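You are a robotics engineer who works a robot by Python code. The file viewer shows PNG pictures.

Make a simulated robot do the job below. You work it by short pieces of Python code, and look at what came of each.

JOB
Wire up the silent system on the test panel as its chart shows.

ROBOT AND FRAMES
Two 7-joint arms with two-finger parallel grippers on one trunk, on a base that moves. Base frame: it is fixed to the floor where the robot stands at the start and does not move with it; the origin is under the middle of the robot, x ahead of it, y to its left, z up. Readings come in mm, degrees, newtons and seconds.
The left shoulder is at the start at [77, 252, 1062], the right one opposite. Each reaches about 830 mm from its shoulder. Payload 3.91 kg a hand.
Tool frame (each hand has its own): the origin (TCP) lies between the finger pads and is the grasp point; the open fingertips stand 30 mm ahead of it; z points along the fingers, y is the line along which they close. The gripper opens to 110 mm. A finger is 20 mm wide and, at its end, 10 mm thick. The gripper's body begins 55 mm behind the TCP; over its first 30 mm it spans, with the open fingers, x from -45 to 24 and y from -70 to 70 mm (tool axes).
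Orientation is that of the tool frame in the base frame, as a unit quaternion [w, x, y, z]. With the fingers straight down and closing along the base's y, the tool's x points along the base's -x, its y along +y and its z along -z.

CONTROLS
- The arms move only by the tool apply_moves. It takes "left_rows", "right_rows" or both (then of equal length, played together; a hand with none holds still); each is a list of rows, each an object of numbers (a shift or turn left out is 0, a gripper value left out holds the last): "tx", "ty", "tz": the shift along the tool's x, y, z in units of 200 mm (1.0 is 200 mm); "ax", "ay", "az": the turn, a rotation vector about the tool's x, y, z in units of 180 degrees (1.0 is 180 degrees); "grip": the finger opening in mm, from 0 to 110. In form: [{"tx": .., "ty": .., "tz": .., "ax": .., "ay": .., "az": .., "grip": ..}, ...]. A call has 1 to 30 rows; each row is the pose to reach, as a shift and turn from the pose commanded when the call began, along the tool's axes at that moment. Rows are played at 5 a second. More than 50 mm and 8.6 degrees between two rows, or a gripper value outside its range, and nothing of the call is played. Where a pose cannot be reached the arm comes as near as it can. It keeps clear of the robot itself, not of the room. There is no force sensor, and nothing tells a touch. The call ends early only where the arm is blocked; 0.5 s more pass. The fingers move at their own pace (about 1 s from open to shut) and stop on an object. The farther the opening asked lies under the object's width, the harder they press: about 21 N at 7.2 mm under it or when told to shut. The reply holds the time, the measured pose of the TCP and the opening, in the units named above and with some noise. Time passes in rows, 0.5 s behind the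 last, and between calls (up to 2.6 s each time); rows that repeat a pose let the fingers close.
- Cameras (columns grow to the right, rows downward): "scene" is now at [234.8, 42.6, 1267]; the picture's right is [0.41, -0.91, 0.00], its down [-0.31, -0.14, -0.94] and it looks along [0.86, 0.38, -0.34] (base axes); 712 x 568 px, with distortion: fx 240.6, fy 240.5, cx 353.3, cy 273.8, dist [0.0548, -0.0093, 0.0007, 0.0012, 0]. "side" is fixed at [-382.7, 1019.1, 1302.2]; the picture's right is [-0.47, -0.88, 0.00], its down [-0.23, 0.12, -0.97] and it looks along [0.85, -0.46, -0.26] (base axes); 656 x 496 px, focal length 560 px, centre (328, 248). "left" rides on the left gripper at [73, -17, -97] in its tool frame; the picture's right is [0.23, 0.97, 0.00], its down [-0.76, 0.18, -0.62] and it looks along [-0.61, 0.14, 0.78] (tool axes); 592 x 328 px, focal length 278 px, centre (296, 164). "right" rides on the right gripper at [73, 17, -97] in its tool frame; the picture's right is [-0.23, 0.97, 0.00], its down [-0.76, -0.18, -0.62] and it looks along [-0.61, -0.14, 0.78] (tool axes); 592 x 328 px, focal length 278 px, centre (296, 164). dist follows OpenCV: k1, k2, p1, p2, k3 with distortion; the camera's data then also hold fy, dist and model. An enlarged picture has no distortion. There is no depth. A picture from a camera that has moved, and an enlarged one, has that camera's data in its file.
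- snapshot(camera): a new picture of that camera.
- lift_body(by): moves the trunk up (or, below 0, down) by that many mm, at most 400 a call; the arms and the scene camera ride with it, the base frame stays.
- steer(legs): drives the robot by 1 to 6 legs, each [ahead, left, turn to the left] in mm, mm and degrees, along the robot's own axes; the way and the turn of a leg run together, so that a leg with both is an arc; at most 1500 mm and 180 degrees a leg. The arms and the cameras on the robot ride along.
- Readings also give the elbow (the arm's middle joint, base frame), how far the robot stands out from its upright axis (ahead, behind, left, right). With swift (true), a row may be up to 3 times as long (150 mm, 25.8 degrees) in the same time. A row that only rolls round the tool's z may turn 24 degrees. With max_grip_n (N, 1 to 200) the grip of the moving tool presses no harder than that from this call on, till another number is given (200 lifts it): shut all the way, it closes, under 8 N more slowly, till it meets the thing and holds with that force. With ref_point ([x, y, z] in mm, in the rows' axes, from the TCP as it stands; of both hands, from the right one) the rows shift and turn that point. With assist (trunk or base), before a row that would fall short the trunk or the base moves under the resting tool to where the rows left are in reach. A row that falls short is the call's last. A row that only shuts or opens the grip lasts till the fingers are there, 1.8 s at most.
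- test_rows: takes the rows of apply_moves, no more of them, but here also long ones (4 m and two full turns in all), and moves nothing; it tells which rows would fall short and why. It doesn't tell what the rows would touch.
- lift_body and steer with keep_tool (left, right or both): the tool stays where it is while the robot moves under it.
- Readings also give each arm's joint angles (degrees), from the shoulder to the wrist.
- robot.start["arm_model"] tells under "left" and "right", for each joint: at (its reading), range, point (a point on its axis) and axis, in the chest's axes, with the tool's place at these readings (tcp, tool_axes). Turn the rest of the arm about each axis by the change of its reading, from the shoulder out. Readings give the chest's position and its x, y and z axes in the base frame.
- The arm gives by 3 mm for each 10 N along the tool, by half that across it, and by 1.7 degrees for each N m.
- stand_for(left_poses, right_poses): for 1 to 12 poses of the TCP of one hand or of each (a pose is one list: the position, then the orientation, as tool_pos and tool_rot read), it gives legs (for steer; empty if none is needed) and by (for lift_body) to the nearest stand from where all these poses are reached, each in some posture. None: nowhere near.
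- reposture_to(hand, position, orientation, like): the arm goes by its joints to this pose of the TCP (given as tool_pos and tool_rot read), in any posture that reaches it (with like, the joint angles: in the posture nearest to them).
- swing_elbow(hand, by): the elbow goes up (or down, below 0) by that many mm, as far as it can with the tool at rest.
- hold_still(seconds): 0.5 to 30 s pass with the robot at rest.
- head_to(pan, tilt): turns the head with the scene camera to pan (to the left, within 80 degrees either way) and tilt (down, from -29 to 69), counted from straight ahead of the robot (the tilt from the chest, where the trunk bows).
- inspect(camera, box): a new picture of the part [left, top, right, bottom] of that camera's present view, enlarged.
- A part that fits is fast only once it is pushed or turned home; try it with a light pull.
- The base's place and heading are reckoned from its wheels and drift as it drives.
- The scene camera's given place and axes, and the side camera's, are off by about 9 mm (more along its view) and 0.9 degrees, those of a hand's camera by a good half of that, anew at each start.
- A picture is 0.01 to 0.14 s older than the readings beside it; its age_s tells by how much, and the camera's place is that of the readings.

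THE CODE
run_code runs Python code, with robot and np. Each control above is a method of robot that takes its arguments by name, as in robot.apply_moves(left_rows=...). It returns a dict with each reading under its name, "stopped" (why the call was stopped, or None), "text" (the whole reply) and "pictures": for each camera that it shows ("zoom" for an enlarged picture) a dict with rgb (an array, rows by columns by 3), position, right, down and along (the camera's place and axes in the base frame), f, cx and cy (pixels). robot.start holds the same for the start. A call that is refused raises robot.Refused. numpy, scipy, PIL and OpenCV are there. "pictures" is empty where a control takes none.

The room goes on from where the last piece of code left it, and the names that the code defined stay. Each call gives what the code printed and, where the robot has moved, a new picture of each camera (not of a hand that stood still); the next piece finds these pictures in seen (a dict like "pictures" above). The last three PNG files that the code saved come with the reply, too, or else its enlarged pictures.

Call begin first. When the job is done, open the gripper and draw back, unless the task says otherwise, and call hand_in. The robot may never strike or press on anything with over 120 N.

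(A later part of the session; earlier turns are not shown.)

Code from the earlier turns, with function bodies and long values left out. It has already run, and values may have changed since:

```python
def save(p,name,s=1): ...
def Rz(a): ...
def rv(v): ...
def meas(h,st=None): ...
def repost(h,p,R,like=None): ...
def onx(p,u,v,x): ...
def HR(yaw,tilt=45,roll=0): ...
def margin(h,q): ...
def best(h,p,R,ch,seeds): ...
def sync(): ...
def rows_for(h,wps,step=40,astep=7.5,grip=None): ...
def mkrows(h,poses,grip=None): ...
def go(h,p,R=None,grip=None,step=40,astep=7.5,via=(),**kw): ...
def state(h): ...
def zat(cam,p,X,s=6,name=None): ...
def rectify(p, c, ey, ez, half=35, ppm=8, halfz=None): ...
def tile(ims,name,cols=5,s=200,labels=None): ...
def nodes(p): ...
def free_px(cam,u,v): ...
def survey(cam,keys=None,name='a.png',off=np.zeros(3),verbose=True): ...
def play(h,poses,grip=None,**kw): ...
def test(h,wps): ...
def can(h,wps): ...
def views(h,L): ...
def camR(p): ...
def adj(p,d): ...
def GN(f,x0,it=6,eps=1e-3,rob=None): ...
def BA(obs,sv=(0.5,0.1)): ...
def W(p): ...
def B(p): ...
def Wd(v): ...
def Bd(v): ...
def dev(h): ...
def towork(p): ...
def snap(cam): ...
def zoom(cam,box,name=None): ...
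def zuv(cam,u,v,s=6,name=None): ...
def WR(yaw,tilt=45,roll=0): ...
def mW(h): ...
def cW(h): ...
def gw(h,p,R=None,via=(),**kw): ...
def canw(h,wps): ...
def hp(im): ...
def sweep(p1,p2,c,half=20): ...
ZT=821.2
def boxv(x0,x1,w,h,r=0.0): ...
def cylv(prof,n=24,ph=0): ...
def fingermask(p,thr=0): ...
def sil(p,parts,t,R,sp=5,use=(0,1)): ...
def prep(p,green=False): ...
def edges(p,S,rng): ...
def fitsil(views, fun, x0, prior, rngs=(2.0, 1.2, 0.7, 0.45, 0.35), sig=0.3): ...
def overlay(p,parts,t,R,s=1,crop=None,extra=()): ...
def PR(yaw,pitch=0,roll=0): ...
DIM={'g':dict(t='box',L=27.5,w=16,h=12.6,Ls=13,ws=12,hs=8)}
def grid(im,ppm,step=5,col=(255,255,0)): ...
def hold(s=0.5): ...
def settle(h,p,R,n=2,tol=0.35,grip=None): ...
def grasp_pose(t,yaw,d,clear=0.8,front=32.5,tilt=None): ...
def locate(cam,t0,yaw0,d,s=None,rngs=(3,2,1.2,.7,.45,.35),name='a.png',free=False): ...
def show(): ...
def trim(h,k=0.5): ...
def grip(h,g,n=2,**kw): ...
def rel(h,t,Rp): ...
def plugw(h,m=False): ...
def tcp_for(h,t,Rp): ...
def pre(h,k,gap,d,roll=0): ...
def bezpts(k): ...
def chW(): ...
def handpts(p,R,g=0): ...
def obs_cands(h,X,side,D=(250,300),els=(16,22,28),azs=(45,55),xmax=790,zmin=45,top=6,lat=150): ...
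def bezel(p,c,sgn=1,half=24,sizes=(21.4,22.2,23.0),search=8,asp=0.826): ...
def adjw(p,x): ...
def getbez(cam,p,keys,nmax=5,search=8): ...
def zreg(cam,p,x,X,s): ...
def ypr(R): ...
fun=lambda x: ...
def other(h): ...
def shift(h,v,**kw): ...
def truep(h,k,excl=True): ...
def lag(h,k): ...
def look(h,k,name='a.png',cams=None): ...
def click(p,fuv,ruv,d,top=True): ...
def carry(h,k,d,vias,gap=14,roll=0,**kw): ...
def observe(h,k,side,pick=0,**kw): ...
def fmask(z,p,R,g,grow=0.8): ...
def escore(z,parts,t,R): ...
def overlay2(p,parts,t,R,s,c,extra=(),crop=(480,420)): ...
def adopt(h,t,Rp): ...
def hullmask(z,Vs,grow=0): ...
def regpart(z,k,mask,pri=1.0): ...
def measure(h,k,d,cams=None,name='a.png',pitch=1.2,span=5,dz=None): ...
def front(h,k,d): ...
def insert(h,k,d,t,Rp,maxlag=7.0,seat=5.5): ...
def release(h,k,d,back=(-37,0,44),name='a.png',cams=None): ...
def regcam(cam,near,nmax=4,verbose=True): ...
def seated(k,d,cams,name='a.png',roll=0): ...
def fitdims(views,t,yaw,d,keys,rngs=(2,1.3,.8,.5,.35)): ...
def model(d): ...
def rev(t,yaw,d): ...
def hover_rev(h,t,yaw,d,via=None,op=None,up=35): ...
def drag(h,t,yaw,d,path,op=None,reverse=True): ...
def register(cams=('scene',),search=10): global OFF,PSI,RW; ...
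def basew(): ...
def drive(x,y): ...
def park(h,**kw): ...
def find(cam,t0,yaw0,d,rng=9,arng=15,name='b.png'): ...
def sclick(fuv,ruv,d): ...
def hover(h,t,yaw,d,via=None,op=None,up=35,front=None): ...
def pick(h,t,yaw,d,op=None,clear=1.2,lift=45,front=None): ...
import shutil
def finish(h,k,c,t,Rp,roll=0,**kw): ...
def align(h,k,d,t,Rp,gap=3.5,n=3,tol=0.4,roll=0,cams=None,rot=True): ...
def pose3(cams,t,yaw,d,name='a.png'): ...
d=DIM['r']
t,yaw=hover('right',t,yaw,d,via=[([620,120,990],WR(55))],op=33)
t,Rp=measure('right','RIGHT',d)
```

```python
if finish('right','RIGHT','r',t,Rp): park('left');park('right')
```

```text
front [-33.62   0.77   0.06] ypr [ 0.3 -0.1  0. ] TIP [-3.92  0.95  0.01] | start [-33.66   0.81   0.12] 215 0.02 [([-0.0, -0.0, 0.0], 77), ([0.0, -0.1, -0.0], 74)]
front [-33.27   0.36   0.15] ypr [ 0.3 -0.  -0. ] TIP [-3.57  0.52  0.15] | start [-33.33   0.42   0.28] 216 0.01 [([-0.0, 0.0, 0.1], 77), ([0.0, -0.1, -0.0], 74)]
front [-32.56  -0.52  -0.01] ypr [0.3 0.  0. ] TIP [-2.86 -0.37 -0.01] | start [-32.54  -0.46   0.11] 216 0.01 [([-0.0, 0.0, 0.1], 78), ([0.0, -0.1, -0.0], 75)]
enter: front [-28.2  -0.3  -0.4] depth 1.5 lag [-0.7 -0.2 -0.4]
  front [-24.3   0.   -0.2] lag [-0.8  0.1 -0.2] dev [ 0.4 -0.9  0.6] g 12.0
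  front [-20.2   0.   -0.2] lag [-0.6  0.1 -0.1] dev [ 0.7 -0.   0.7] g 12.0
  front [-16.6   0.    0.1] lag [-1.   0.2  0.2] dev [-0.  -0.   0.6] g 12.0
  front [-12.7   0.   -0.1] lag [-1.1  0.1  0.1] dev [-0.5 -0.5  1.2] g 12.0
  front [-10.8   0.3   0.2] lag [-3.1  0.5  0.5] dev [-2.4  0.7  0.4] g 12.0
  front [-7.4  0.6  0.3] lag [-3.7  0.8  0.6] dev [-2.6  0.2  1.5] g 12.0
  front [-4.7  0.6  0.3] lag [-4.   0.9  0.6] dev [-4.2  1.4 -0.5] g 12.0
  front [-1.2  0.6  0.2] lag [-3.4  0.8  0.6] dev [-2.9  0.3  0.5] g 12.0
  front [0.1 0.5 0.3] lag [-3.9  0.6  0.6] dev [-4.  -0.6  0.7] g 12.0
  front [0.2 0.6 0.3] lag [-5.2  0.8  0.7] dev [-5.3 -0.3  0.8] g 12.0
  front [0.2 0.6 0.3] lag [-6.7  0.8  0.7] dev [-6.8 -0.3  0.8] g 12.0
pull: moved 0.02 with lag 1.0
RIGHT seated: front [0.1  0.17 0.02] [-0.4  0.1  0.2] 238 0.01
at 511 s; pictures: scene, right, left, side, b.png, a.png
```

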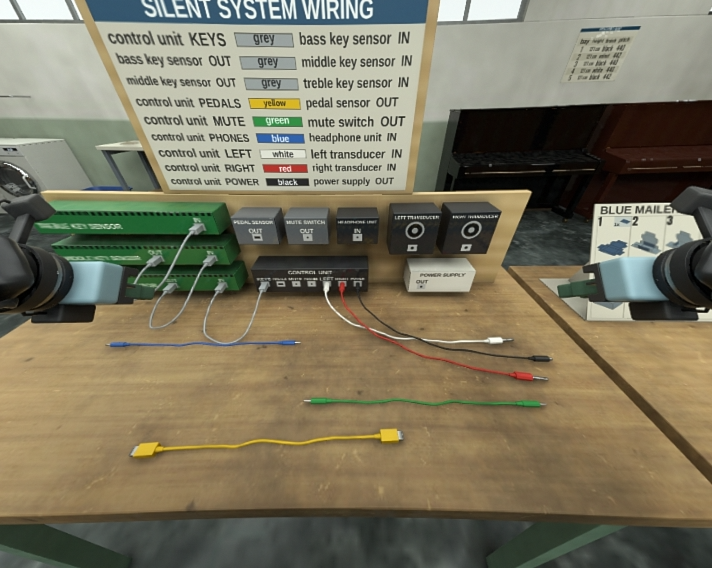

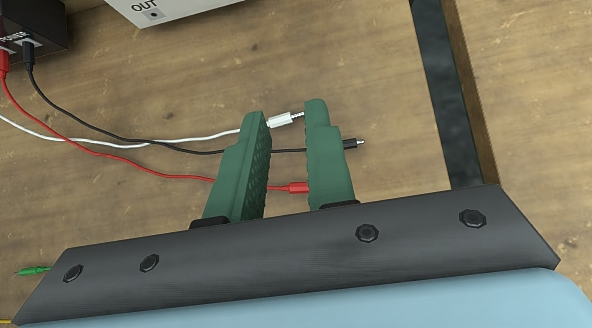

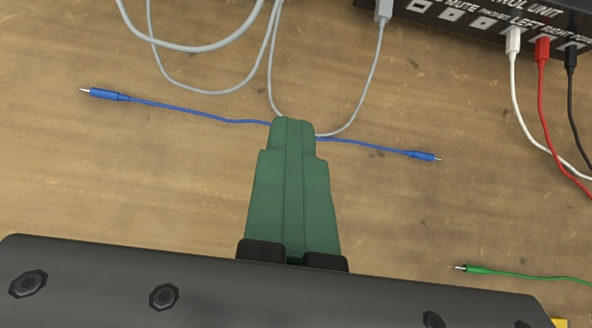

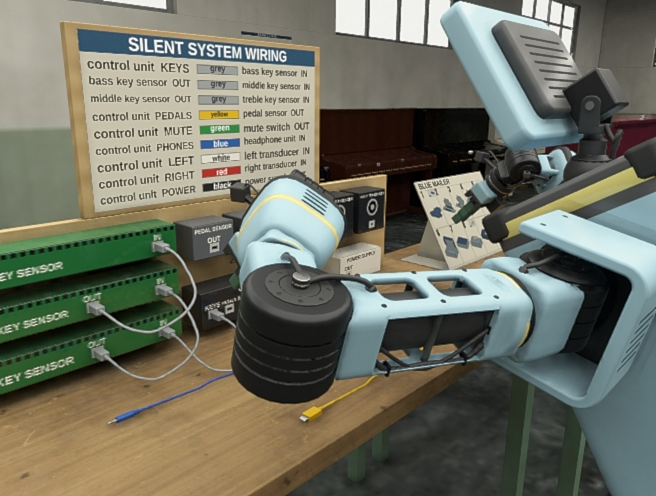

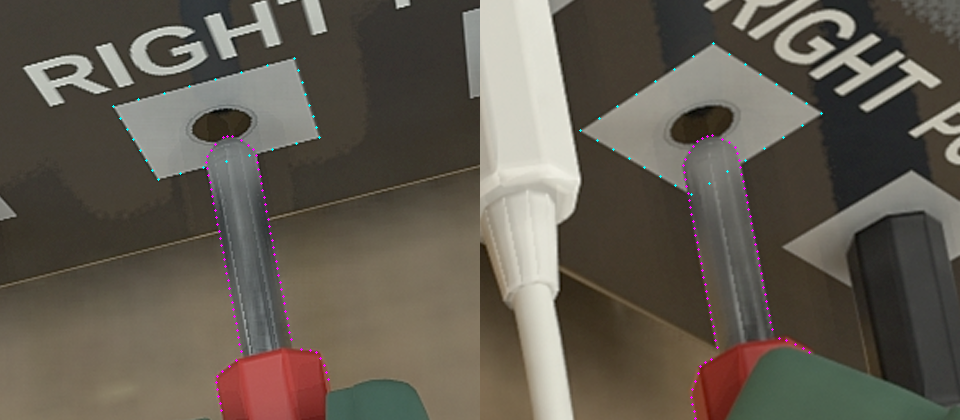

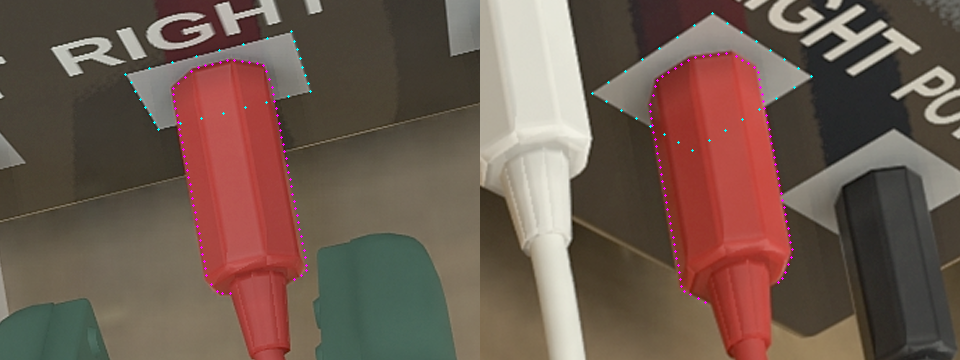

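```python
d=DIM['b'];t,yaw=sclick((295,343),(283,343),d);t,yaw=find('scene',t,-90,d,name=None)
t,yaw=hover_rev('right',t,yaw,d,via=[([650,200,990],WR(55))],op=30)
drag('right',t,yaw,d,[[-45,-60,0],[-80,-180,0],[-88,-335,0]],op=19)
park('right')
```

```text
found [704.8 358.2 825.7 -91.6] 60 0.17
right W [705.4 356.7 884.9] dev [ 0.3 -0.6 -0.2] [-0.02  0.1  -0.05] g 29.8 q [102   0 -67  62 -92  62 -38] elb [505. -12. 982.] chest z 1090.4 t 516.2
plug [704.5 357.6 825.7 -89.7  -0.    0. ] (137, 0.0971192503878708)
held 8.2
right W [616.2  22.7 912.7] dev [-0.3  0.3  1. ] [-0.2   0.27 -0.19] g 19.1 q [ 90  55 -54 105 -72  72 -48] elb [ 378. -296.  986.] chest z 1089.0 t 529.0
at 533 s; pictures: scene, side, a.png
```

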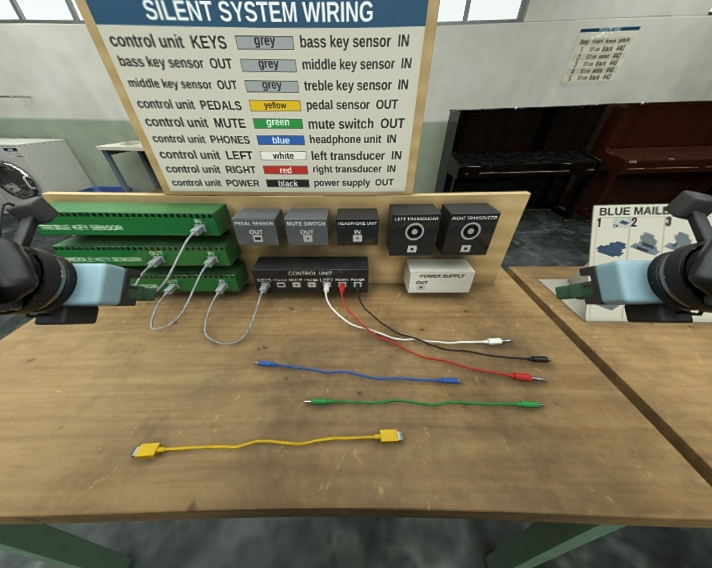

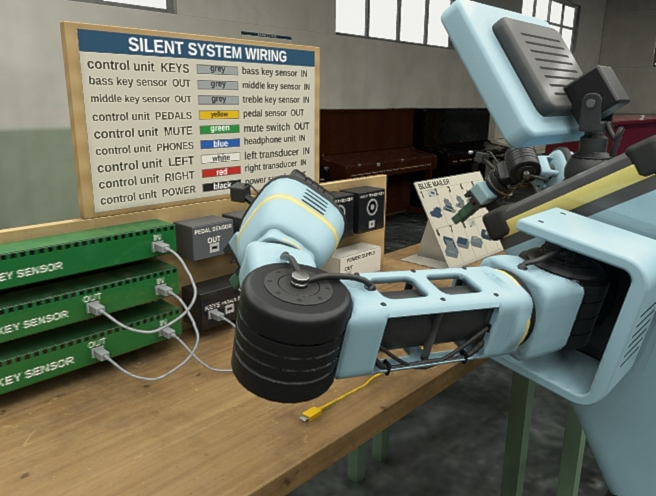

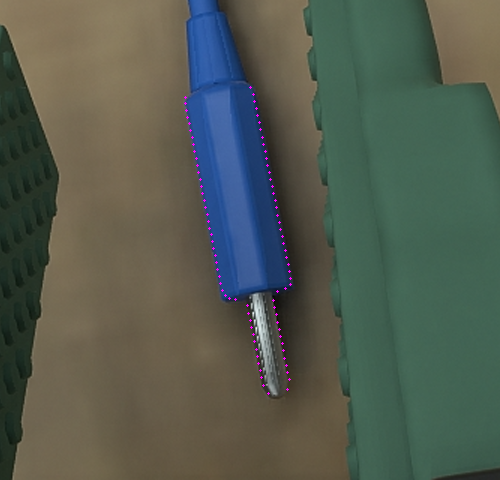

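```python
t,yaw=sclick((258,363),(270,364),d)
drive(112,310);register()
t,yaw=find('scene',t,yaw,d,name=None)
t,yaw=hover('right',t,yaw,d,via=[([640,220,990],WR(50))],op=30);shutil.move('a.png','b.png')
pick('right',t,yaw,d,op=21,clear=0.8)
carry('right','PHONES',d,[[730,385,888,45]])
observe('left','PHONES',-1,D=(330,380,430),els=(24,28,32),azs=(42,48,55),zmin=60,xmax=705)
hold();t,Rp=measure('right','PHONES',d)
```

```text
None []
(array([117.36, 307.53]), np.float64(0.2147021843303314))
register ['PED', 'MSW', 'HP', 'LT', 'RT', 'PSU', 'PEDALS', 'MUTE', 'PHONES'] [-0.18 -1.04 -0.04 -0.01] sd [0.07 0.04 0.02 0.02] rms 0.08
found [655.3 423.1 825.7  82.9] 65 0.18
right W [650.2 389.2 885.4] dev [-0.4  0.4  0.1] [-0.03  0.08 -0.08] g 30.1 q [  97   17  -68   91 -100   60  -18] elb [489. -10. 962.] chest z 1092.3 t 539.3
plug [654.  422.9 825.7  82.1  -0.   -0. ] (124, 0.10389784961242601)
down dev [0.8 0.2 0.3]
right W [650.  386.6 895.8] dev [ 0.8 -1.6  0.5] [-0.18  0.12  0.14] g 8.3 q [  98   17  -68   92 -100   61  -16] elb [492. -11. 964.] chest z 1092.3 t 543.2
right W [805.2 340.3 895.4] dev [0.6 0.5 0.1] [ 0.07 -0.08  0.04] g 8.3 q [ 106    2  -76   70 -150   77   67] elb [ 510.   74. 1002.] chest z 1092.8 t 548.2
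10.2 [660.17 611.01 946.54] [  79.   76.  -53.  127. -137.   37.   59.] (430, 24, 55, -15, 62, -15, 433, 47)
10.2 [663.17 602.51 952.3 ] [  73.   76.  -49.  124. -131.   24.   48.] (430, 24, 55, -25, 69, -15, 385, 47)
9.5 [670.72 591.74 979.28] [  80.   75.  -51.  124. -128.   29.   47.] (430, 28, 55, -25, 69, -15, 369, 65)
left W [659.9 610.6 946.8] dev [-0.2 -0.4  0.3] [ 0.06  0.12 -0.16] g 0.1 q [ 113   78  -91  126 -142   32   70] elb [ 277.  884. 1067.] chest z 1092.9 t 550.1
front [-27.44   0.72  -0.37] ypr [ 0.  -0.1  0.1] TIP [-13.44   0.73  -0.39] | start [-27.62   0.12   0.11] 100 0.08 [([-0.0, 0.0, 0.0], 88), ([0.0, -0.1, -0.0], 88)]
at 551 s; pictures: scene, right, left, side, b.png, a.png
```

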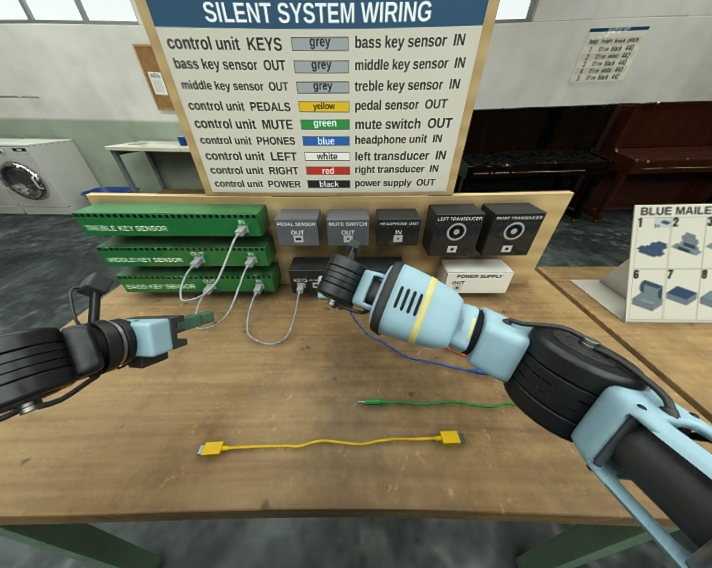

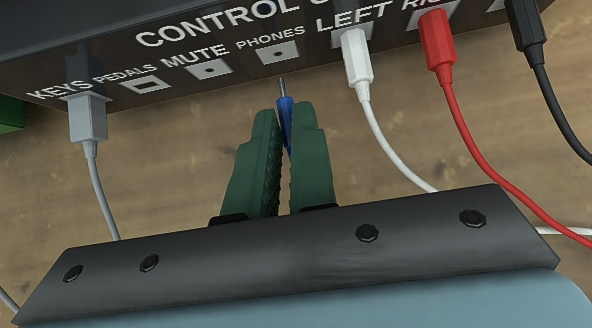

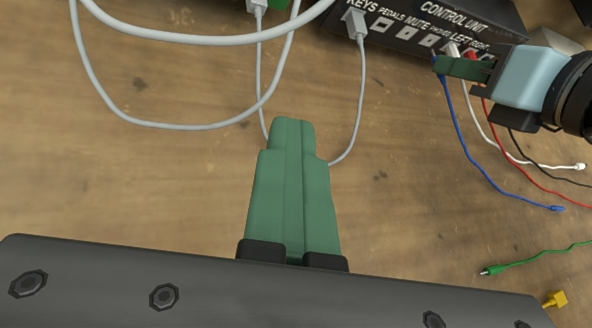

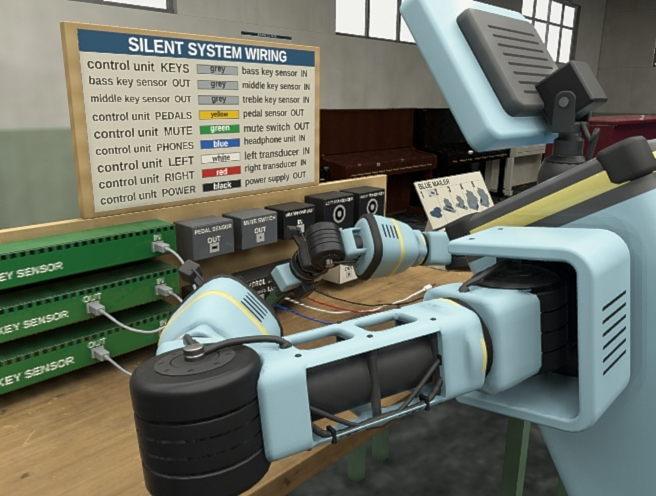

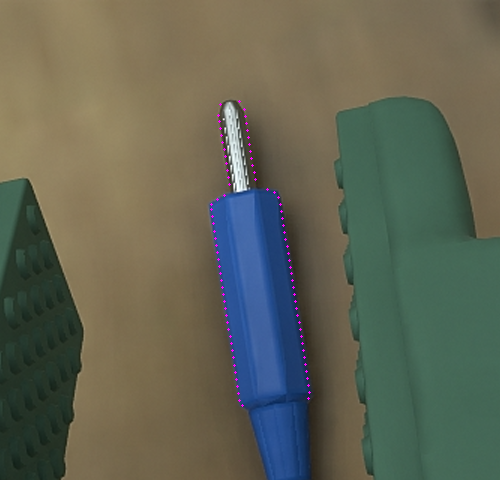

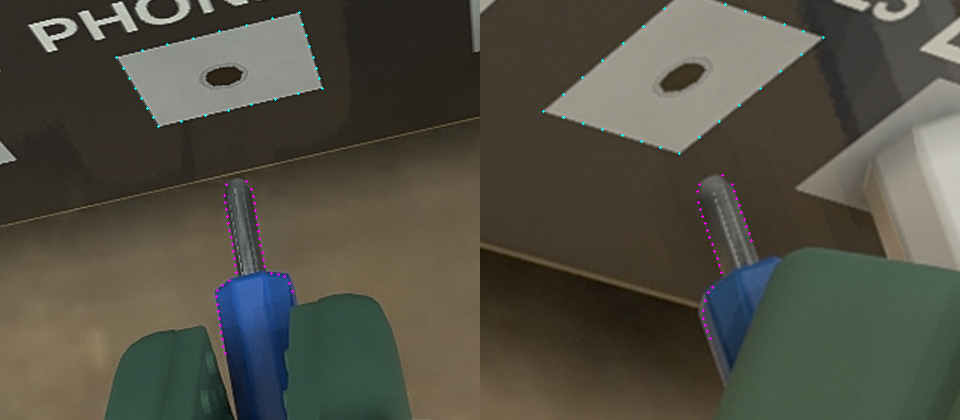

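```python
if finish('right','PHONES','b',t,Rp): park('left');park('right')
```

```text
front [-17.39  -0.14  -0.07] ypr [ 0.1 -0.2  0.1] TIP [-3.39 -0.11 -0.12] | start [-17.48  -0.15   0.04] 104 0.01 [([-0.1, -0.0, 0.1], 81), ([0.0, -0.1, -0.0], 80)]
enter: front [-11.9  -0.1  -0.4] depth 2.1 lag [-0.1 -0.1 -0.4]
  front [-9.2  0.  -0.4] lag [-1.4  0.1 -0.3] dev [-0.8 -0.1 -0.6] g 8.3
  front [-5.6  0.1 -0.3] lag [-1.7  0.1 -0.2] dev [-1.9  0.4 -1.1] g 8.3
  front [-4.3  0.6 -0.3] lag [-3.3  0.6  0. ] dev [-3.3  0.   0.3] g 8.3
  front [-1.7  0.6 -0.2] lag [-3.7  0.5  0.1] dev [-3.2  1.4 -0.2] g 8.3
  front [ 0.3  0.6 -0.3] lag [-3.9  0.5 -0. ] dev [-2.9  0.4  0.4] g 8.3
  front [ 0.3  0.6 -0.3] lag [-5.3  0.6  0.1] dev [-4.2  0.5  0.5] g 8.3
  front [ 0.4  0.7 -0.4] lag [-6.6  0.8  0.1] dev [-5.5  0.5  0.6] g 8.3
pull: moved -0.02 with lag 0.9
PHONES seated: front [ 0.27  0.13 -0.01] [ 0.3 -0.5 -3.6] 195 0.09
at 569 s; pictures: scene, right, left, side, b.png, a.png
```

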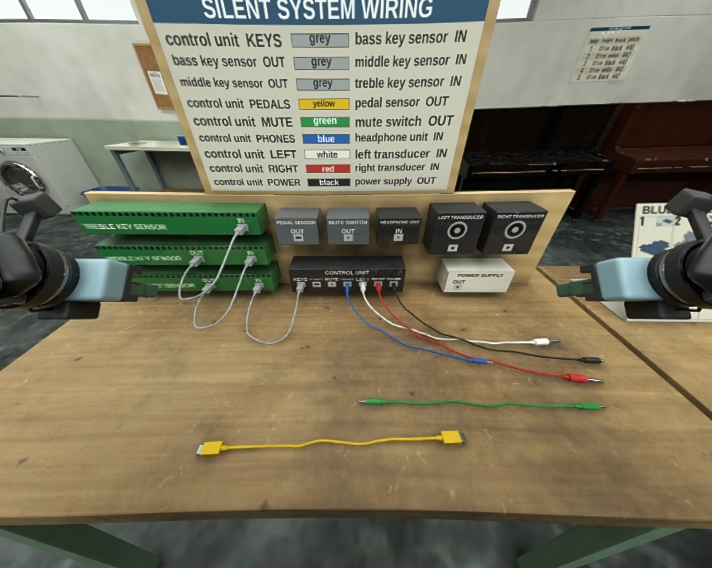

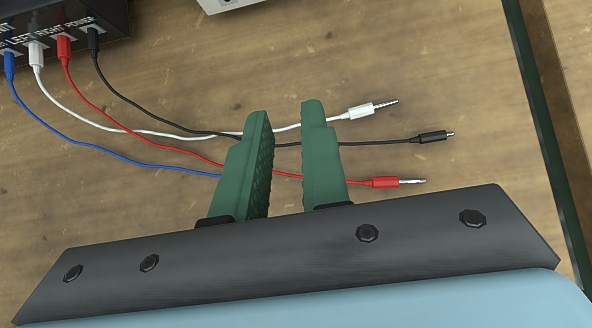

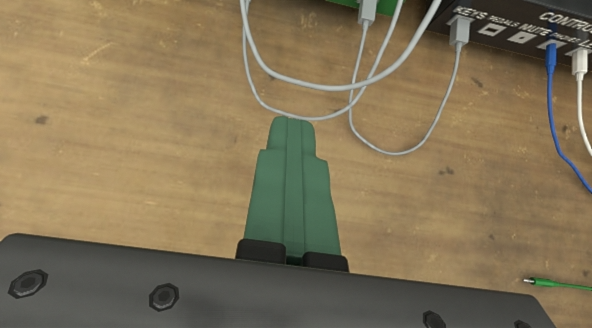

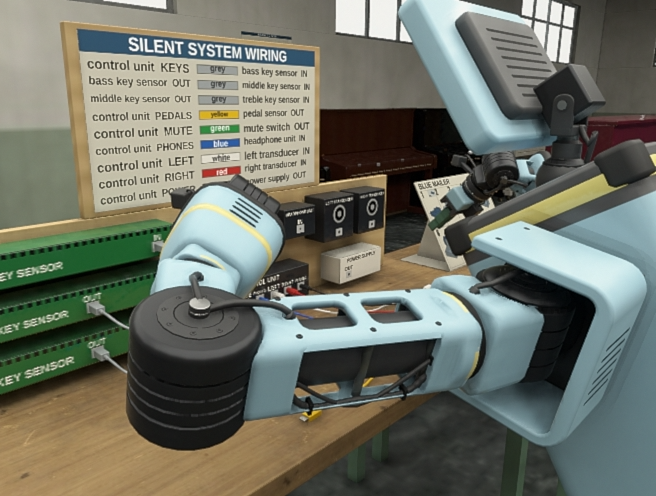

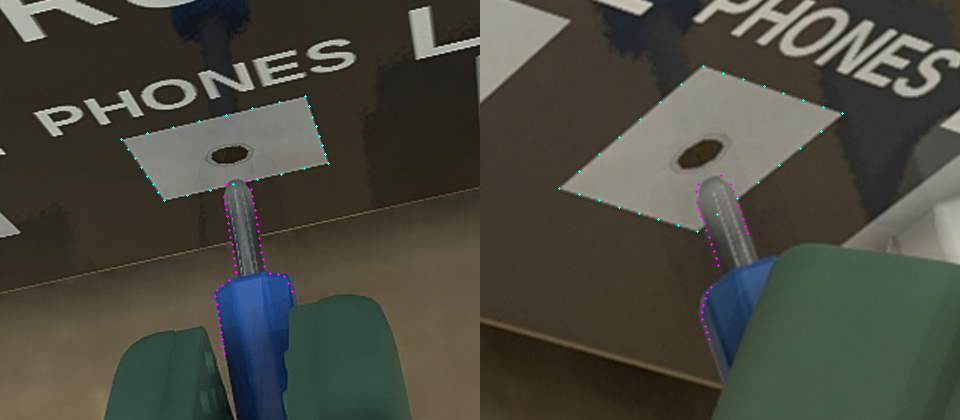

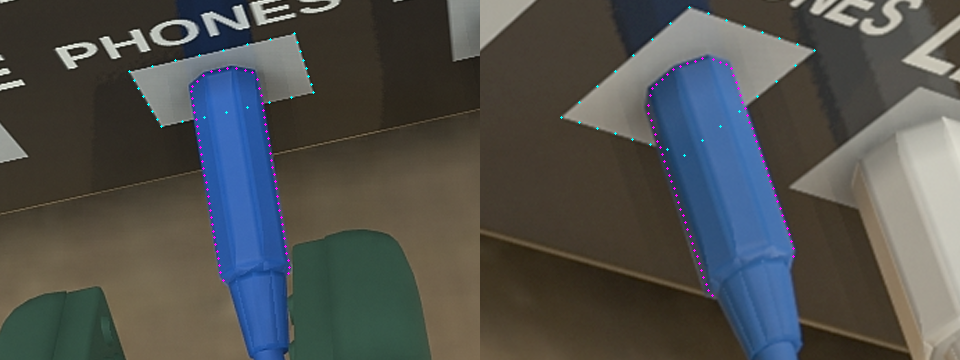

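```python
d=DIM['gn'];t,yaw=sclick((365,402),(381,402),d);t,yaw=find('scene',t,90,d,name=None)
t,yaw=hover('right',t,yaw,d,via=[([600,120,990],WR(55))],op=30);shutil.move('a.png','b.png')
pick('right',t,yaw,d,op=21,clear=0.8,lift=30)
carry('right','MUTE',d,[[572,470,860,80],[680,430,885,45]])
observe('left','MUTE',-1,D=(330,380,430),els=(24,28,32),azs=(42,48,55),zmin=60,xmax=700)
hold();t,Rp=measure('right','MUTE',d)
```

```text
found [574.1 301.6 825.7  90.9] 75 0.16
right W [575.6 266.8 884. ] dev [ 0.5  0.  -0.6] [0.01 0.02 0.09] g 30.3 q [ 91  40 -64 113 -90  62 -27] elb [ 432. -133.  956.] chest z 1092.7 t 573.1
plug [574.1 302.  825.7  89.4  -0.   -0. ] (125, 0.10127155156471077)
down dev [ 0.3 -0.6  0.3]
right W [573.4 267.  881.5] dev [-0.3  0.   1.2] [ 0.06 -0.04  0.1 ] g 8.0 q [ 90  40 -64 114 -92  62 -25] elb [ 427. -134.  955.] chest z 1092.7 t 576.5
right W [803.3 380.1 896.1] dev [-0.4 -0.6  0.4] [0.04 0.06 0.02] g 8.0 q [ 109   -4  -80   61 -147   75   68] elb [ 512.  116. 1016.] chest z 1091.1 t 583.8
12.9 [660.17 653.04 946.55] [  82.   82.  -58.  123. -129.   29.   53.] (430, 24, 55, -15, 62, -15, 433, 47)
11.0 [655.02 659.13 942.33] [  86.   81.  -58.  126. -131.   43.   61.] (430, 24, 55, -5, 55, -15, 480, 55)
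10.5 [667.71 642.26 973.53] [  87.   80.  -57.  124. -125.   34.   51.] (430, 28, 55, -15, 62, -15, 413, 64)
left W [661.  654.4 943.9] dev [ 0.8  1.3 -2.7] [ 0.15  0.1  -0.1 ] g 0.1 q [ 115   83  -93  123 -132   26   58] elb [ 253.  891. 1072.] chest z 1091.1 t 585.9
front [-29.5   -0.76  -0.94] ypr [-0.1  0.2 -0. ] TIP [-15.5   -0.79  -0.89] | start [-29.03  -1.2    0.45] 103 0.08 [([-0.1, -0.0, 0.1], 88), ([0.0, 0.0, 0.0], 88)]
at 586 s; pictures: scene, right, left, side, b.png, a.png
```

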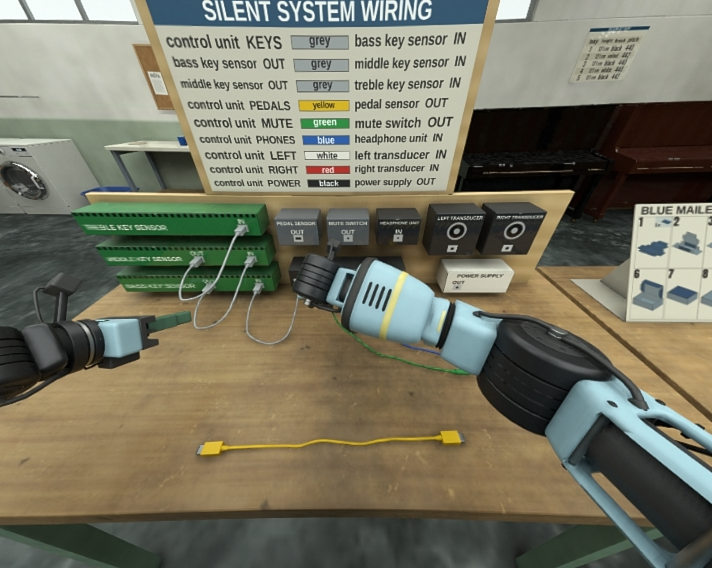

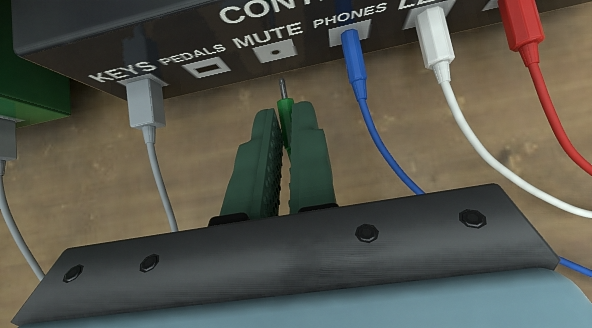

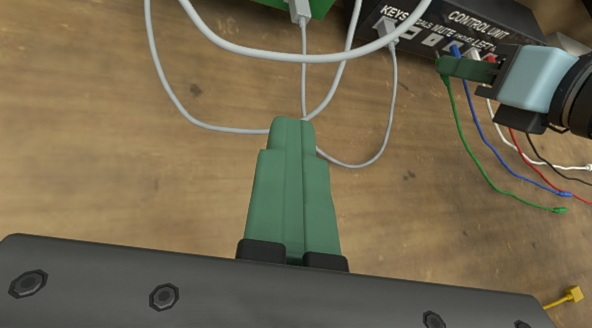

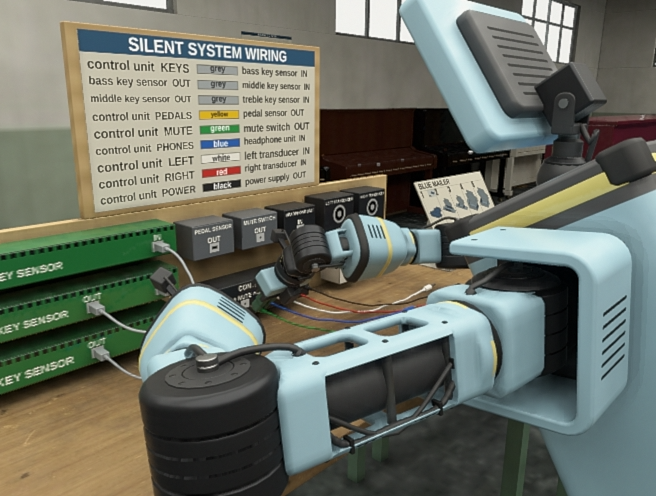

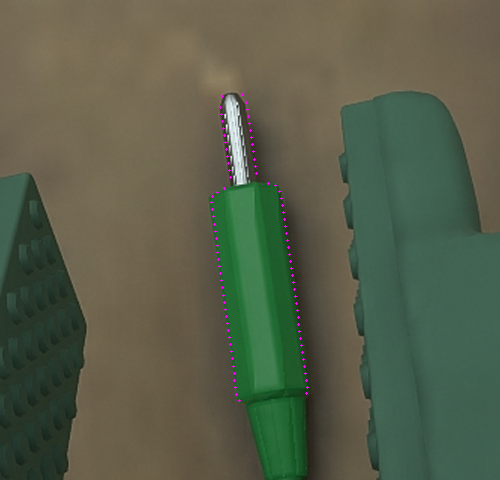

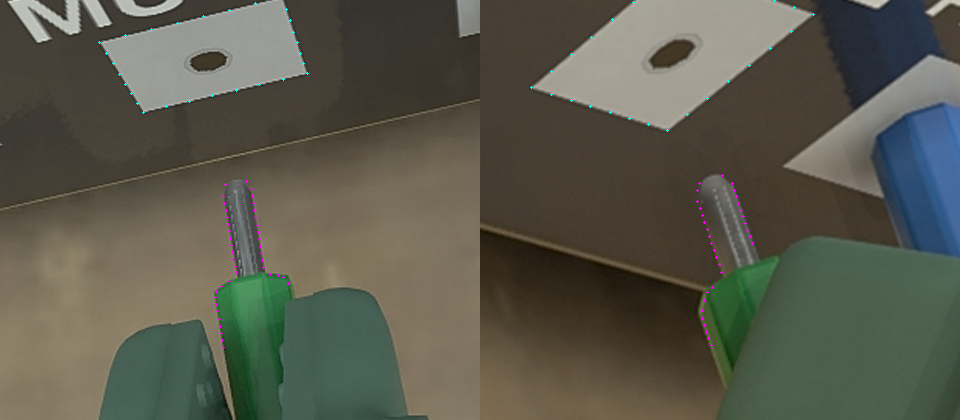

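```python
if finish('right','MUTE','gn',t,Rp): park('left');park('right')
```

```text
front [-16.95   0.06   0.5 ] ypr [-0.1 -0.1 -0.1] TIP [-2.95  0.04  0.49] | start [-17.08   0.04   0.54] 110 0.01 [([-0.1, -0.0, 0.1], 81), ([0.6, -0.8, 0.1], 79)]
front [-17.38   0.59   0.24] ypr [-0.1 -0.  -0. ] TIP [-3.38  0.57  0.24] | start [-17.49   0.57   0.21] 110 0.01 [([-0.1, -0.0, 0.1], 80), ([0.0, -0.0, -0.0], 81)]
front [-17.48   0.19  -0.05] ypr [-0.1 -0.1 -0. ] TIP [-3.48  0.16 -0.08] | start [-17.54   0.17  -0.01] 110 0.01 [([-0.1, -0.0, 0.1], 81), ([0.0, -0.0, -0.0], 81)]
enter: front [-11.9  -0.1   0.1] depth 2.1 lag [-0.2 -0.1  0.1]
  front [-9.   0.1  0.1] lag [-1.1  0.   0.3] dev [-0.8  0.2  0.8] g 8.0
  front [-5.7  0.1  0.1] lag [-1.7  0.1  0.4] dev [-2.3  0.8  1. ] g 8.0
  front [-4.5  0.1  0.2] lag [-3.5  0.1  0.6] dev [-3.6  1.2  1.1] g 8.0
  front [-1.6  0.4 -0. ] lag [-3.5  0.3  0.4] dev [-3.7  2.4 -0.1] g 8.0
  front [ 0.2  0.4 -0.1] lag [-3.8  0.3  0.4] dev [-3.2  0.9  1.7] g 8.0
  front [ 0.3  0.4 -0.1] lag [-5.2  0.3  0.4] dev [-4.4  1.   1.8] g 8.0
  front [ 0.4  0.6 -0.3] lag [-6.4  0.5  0.4] dev [-5.7  1.2  1.8] g 8.1
pull: moved -0.05 with lag 0.8
MUTE seated: front [0.27 0.06 0.09] [ 0.1 -0.1 -1.1] 195 0.11
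at 608 s; pictures: scene, right, left, side, b.png, a.png
```

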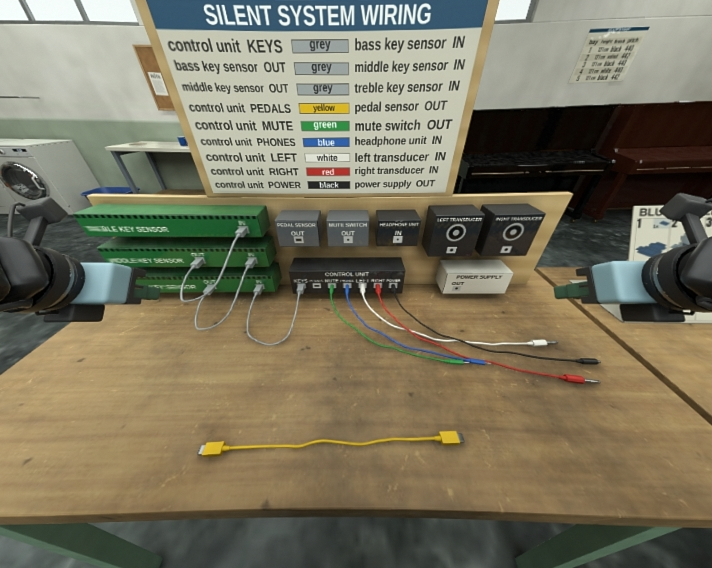

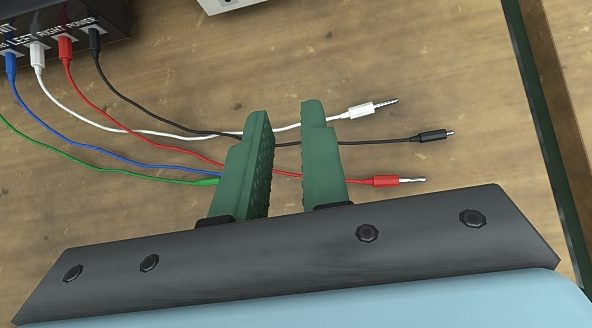

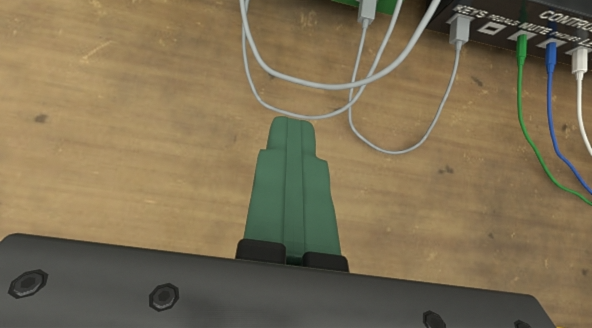

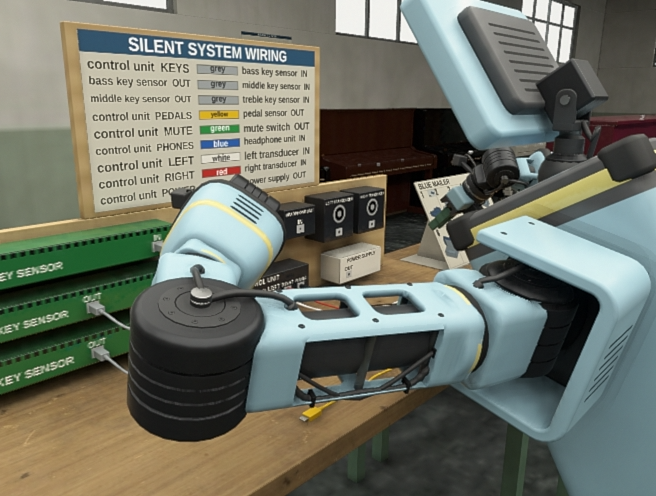

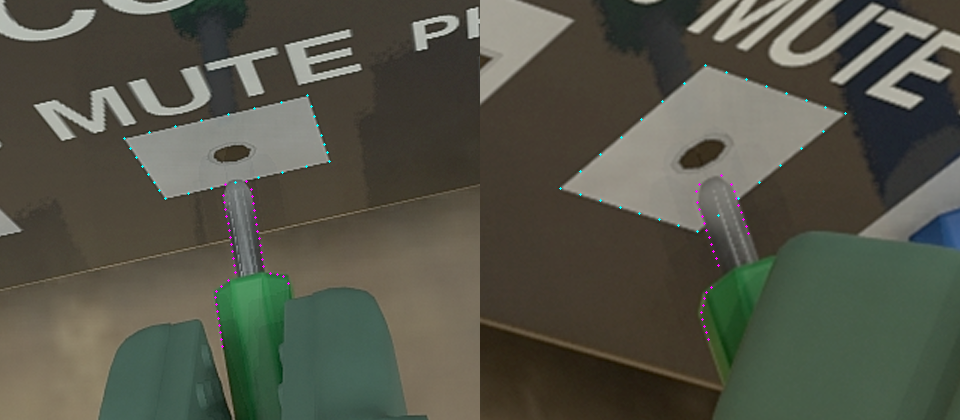

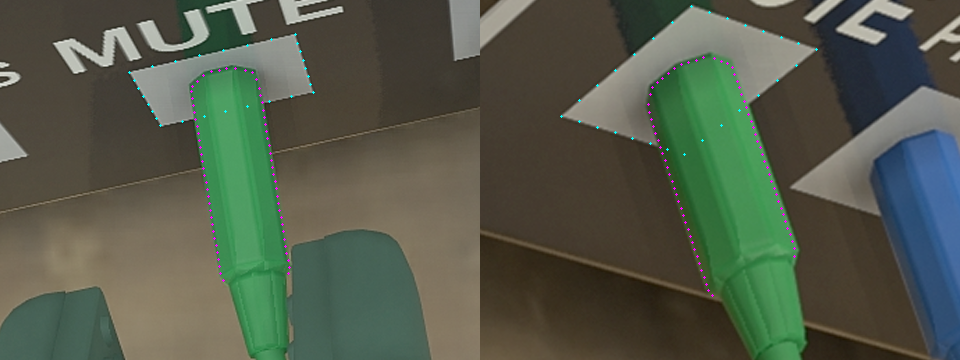

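```python
d=DIM['y'];t,yaw=sclick((461,437),(441,438),d);t,yaw=find('scene',t,-88,d,name=None)
sc=snap('scene');vS=zat('scene',sc,t,6)
t,yaw=hover('left',t,yaw,d,via=[([590,380,1000],WR(-55))],op=40,up=40)
pl=snap('left');vA=zat('left',pl,t-Rz(yaw)@[8,0,0],3.2);pr=snap('right')
x,ims=fitdims([vA,vS],t,yaw,d,['L','w','h','Ls','ws','hs']);tile(ims,'a.png',2,450)
save(vS['rgb'][170:400,180:520],'b.png',2.5)
```

```text
found [520.3 153.7 825.5 -88.4] 57 0.12
left W [519.2 186.8 891.5] dev [-0.1  0.3  0.6] [0.03 0.05 0.01] g 40.0 q [ 116   16  -96  110 -104   41   10] elb [ 511.  627. 1054.] chest z 1093.7 t 612.5
plug [519.2 153.1 825.5 -87.7  -0.    0. ] (144, 0.2942493544483975)
[519.41 153.94 -87.83] {'L': 27.7, 'w': 16.74, 'h': 9.55, 'Ls': 9.14, 'ws': 11.26, 'hs': 6.91} (260, 0.006125694846346808)
at 613 s; pictures: scene, left, side, a.png, b.png
```

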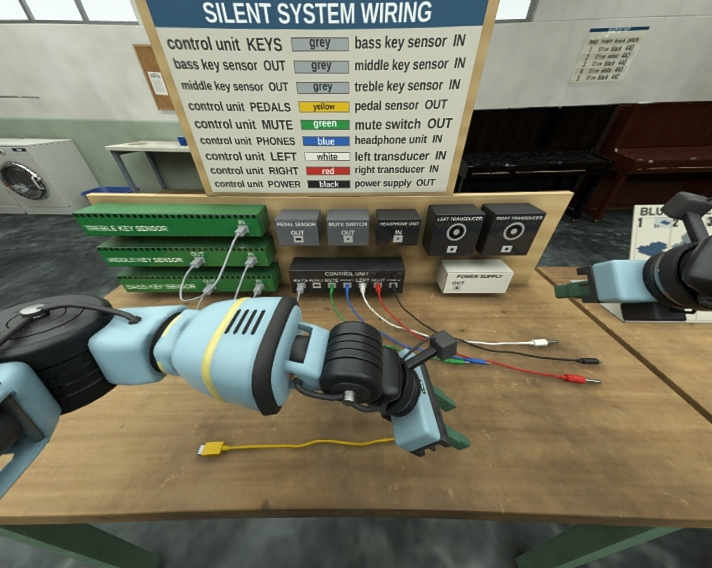

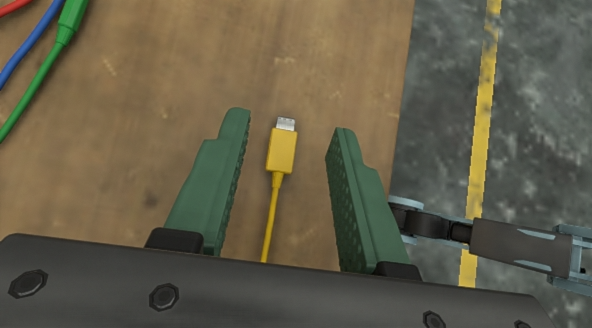

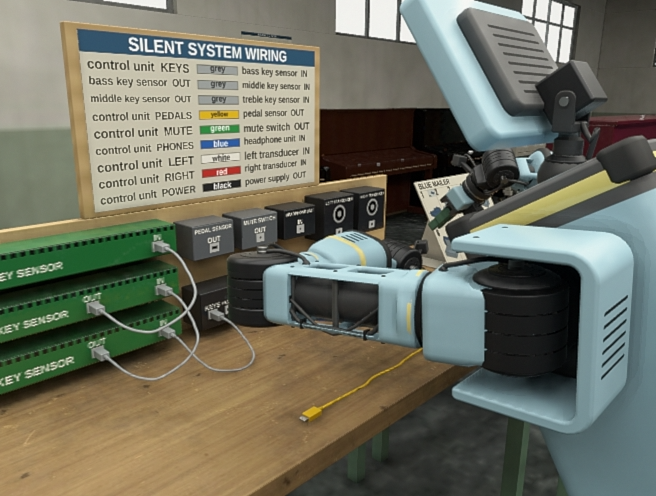

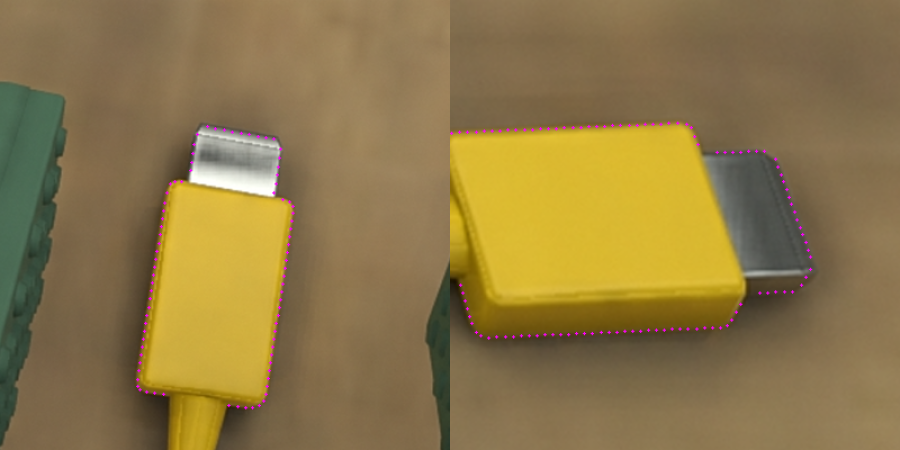

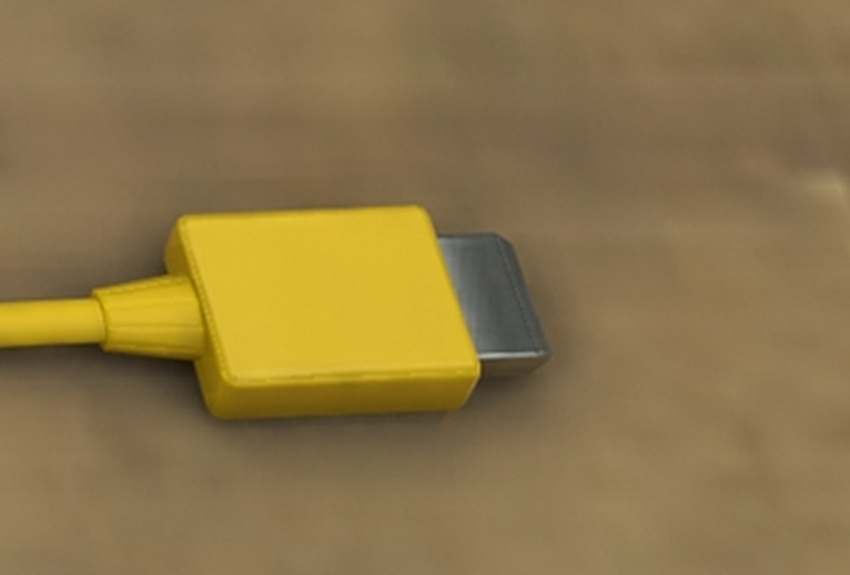

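```python
DIM['y'].update(L=27.7,w=16.7,h=9.3,Ls=9.2,ws=12,hs=4.6,ch=1.2)
t=np.array([519.4,153.9,ZT+9.3/2]);yaw=-87.8
pick('left',t,yaw,d,op=30,clear=0.8,lift=30)
carry('left','PEDALS',d,[[535,190,915,-85],[650,265,920,-60],[765,390,895,-15]])
observe('right','PEDALS',1,D=(280,330,380),els=(24,28,32),azs=(48,55,62),zmin=70)
hold();t,Rp=measure('left','PEDALS',d)
```

```text
down dev [-0.5  0.7 -1.2]
left W [518.2 187.5 880.3] dev [0.1 1.1 0. ] [ 0.   -0.05 -0.07] g 16.0 q [ 115   16  -96  111 -106   41   11] elb [ 512.  630. 1044.] chest z 1092.7 t 616.2
left W [812.1 422.4 895. ] dev [ 0.4 -0.4 -0. ] [-0.1  -0.16 -0.03] g 16.0 q [ 116   24  -92   84 -136   66   72] elb [ 501.  675. 1056.] chest z 1092.4 t 622.9
13.2 [742.28 239.26 936.92] [  97.   35.  -67.  106. -139.   57.   58.] (330, 32, 62, 22, 55, 15, 185, 42)
12.5 [732.34 263.87 953.97] [  94.   33.  -62.  106. -134.   53.   64.] (330, 32, 62, 22, 55, 30, 250, 45)
11.7 [722.37 201.82 963.41] [  98.   42.  -64.  113. -134.   59.   56.] (380, 32, 62, 22, 55, 15, 185, 42)
right W [741.2 238.4 936.5] dev [-1.1 -0.8 -0.4] [-0.1  -0.04 -0.03] g 0.0 q [  99   35  -69  106 -139   56   59] elb [ 460. -109.  982.] chest z 1091.1 t 625.4
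front [-20.7   -1.02   0.88] ypr [-0.1  0.8 -0.1] TIP [-11.5   -1.04   1.02] | start [-22.52  -0.29   1.17] 113 0.17 [([0.0, -0.0, -0.1], 88), ([0.0, 0.0, -0.0], 88)]
at 626 s; pictures: scene, right, left, side, a.png
```

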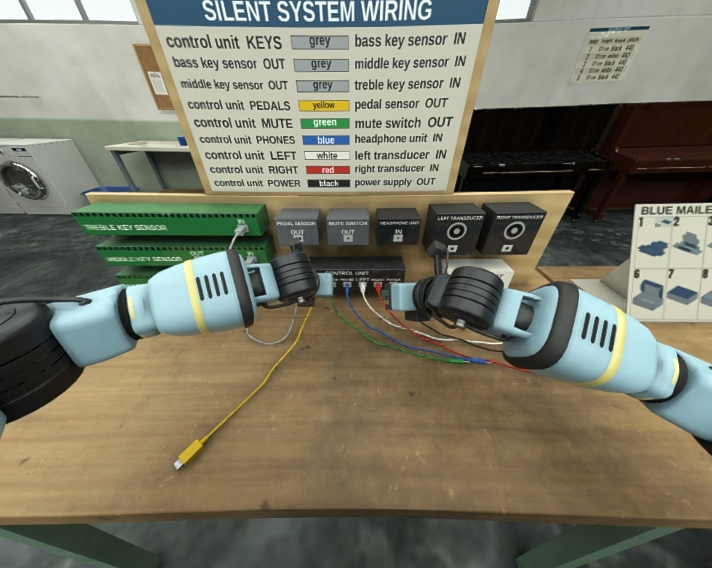

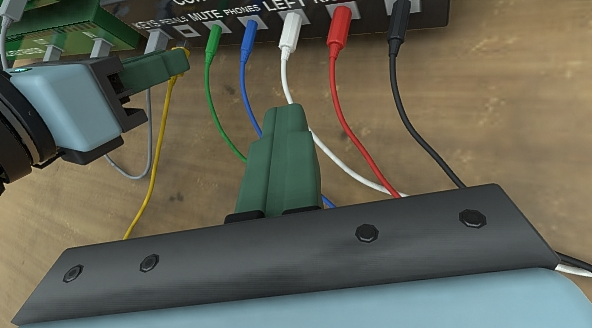

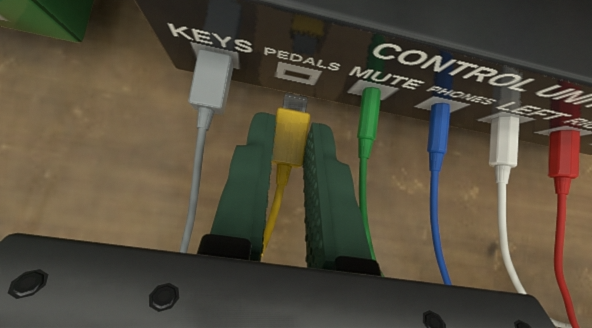

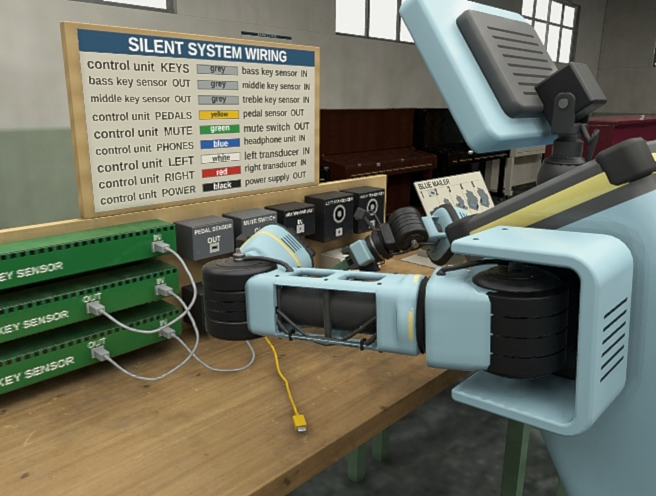

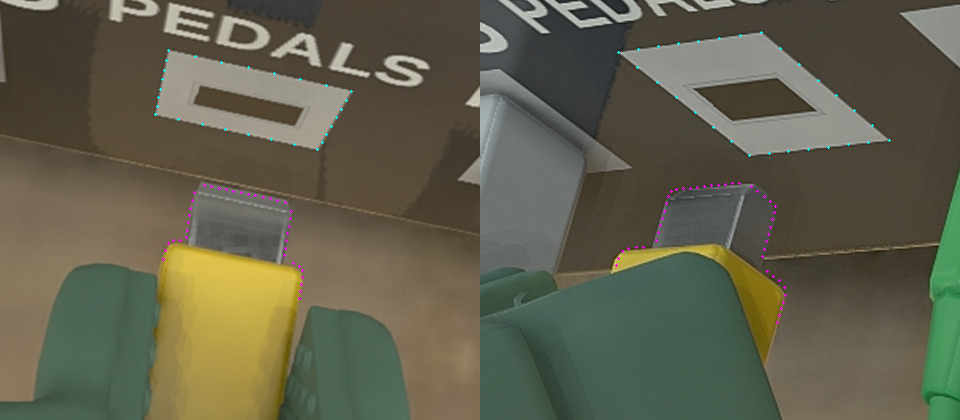

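```python
DIM['y'].update(Ls=9.0,ch=0.5)
t,Rp=measure('left','PEDALS',d,name=None)
if finish('left','PEDALS','y',t,Rp): park('right');shift('left',[-80,0,50]);park('left')
```

```text
front [-21.04  -1.01   0.9 ] ypr [-0.3 -0.1 -0.1] TIP [-12.04  -1.05   0.88] | start [-22.52  -0.29   1.16] 114 0.16 [([0.0, -0.0, -0.1], 88), ([0.0, 0.0, -0.0], 88)]
front [-13.55  -0.12  -0.64] ypr [-0.4 -0.2 -0.1] TIP [-4.55 -0.19 -0.67] | start [-13.54  -0.09  -0.54] 110 0.1 [([-0.0, 0.0, -0.1], 71), ([0.2, 0.2, 0.2], 70)]
front [-12.3    0.19   0.36] ypr [-0.5 -0.1 -0. ] TIP [-3.3   0.12  0.35] | start [-12.29   0.2    0.4 ] 111 0.1 [([0.1, 0.2, -0.2], 70), ([0.2, 0.3, 0.1], 69)]
enter: front [-7.7 -0.  -0.1] depth 1.3 lag [-0.9 -0.2 -0.2]
  front [-5.9 -0.1 -0.1] lag [-2.  -0.3 -0.1] dev [-2.9  0.5  0.5] g 16.0
  front [-5.  -0.2  0.2] lag [-4.1 -0.4  0.4] dev [-4.4 -0.   1.1] g 16.0
  front [-1.4 -0.2 -0.2] lag [-3.4 -0.4  0. ] dev [-4.2 -0.3  0.4] g 16.0
  front [-0.2 -0.2  0.3] lag [-4.1 -0.3  0.5] dev [-4.8 -0.5  1.4] g 16.0
  front [-0.1 -0.2  0.3] lag [-5.5 -0.4  0.5] dev [-6.2 -0.5  1.4] g 16.0
pull: moved 0.08 with lag 1.1
PEDALS seated: front [-0.24 -0.14  0.12] [0.1 0.4 1.2] 266 0.01
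at 644 s; pictures: scene, right, left, side, b.png, a.png
```

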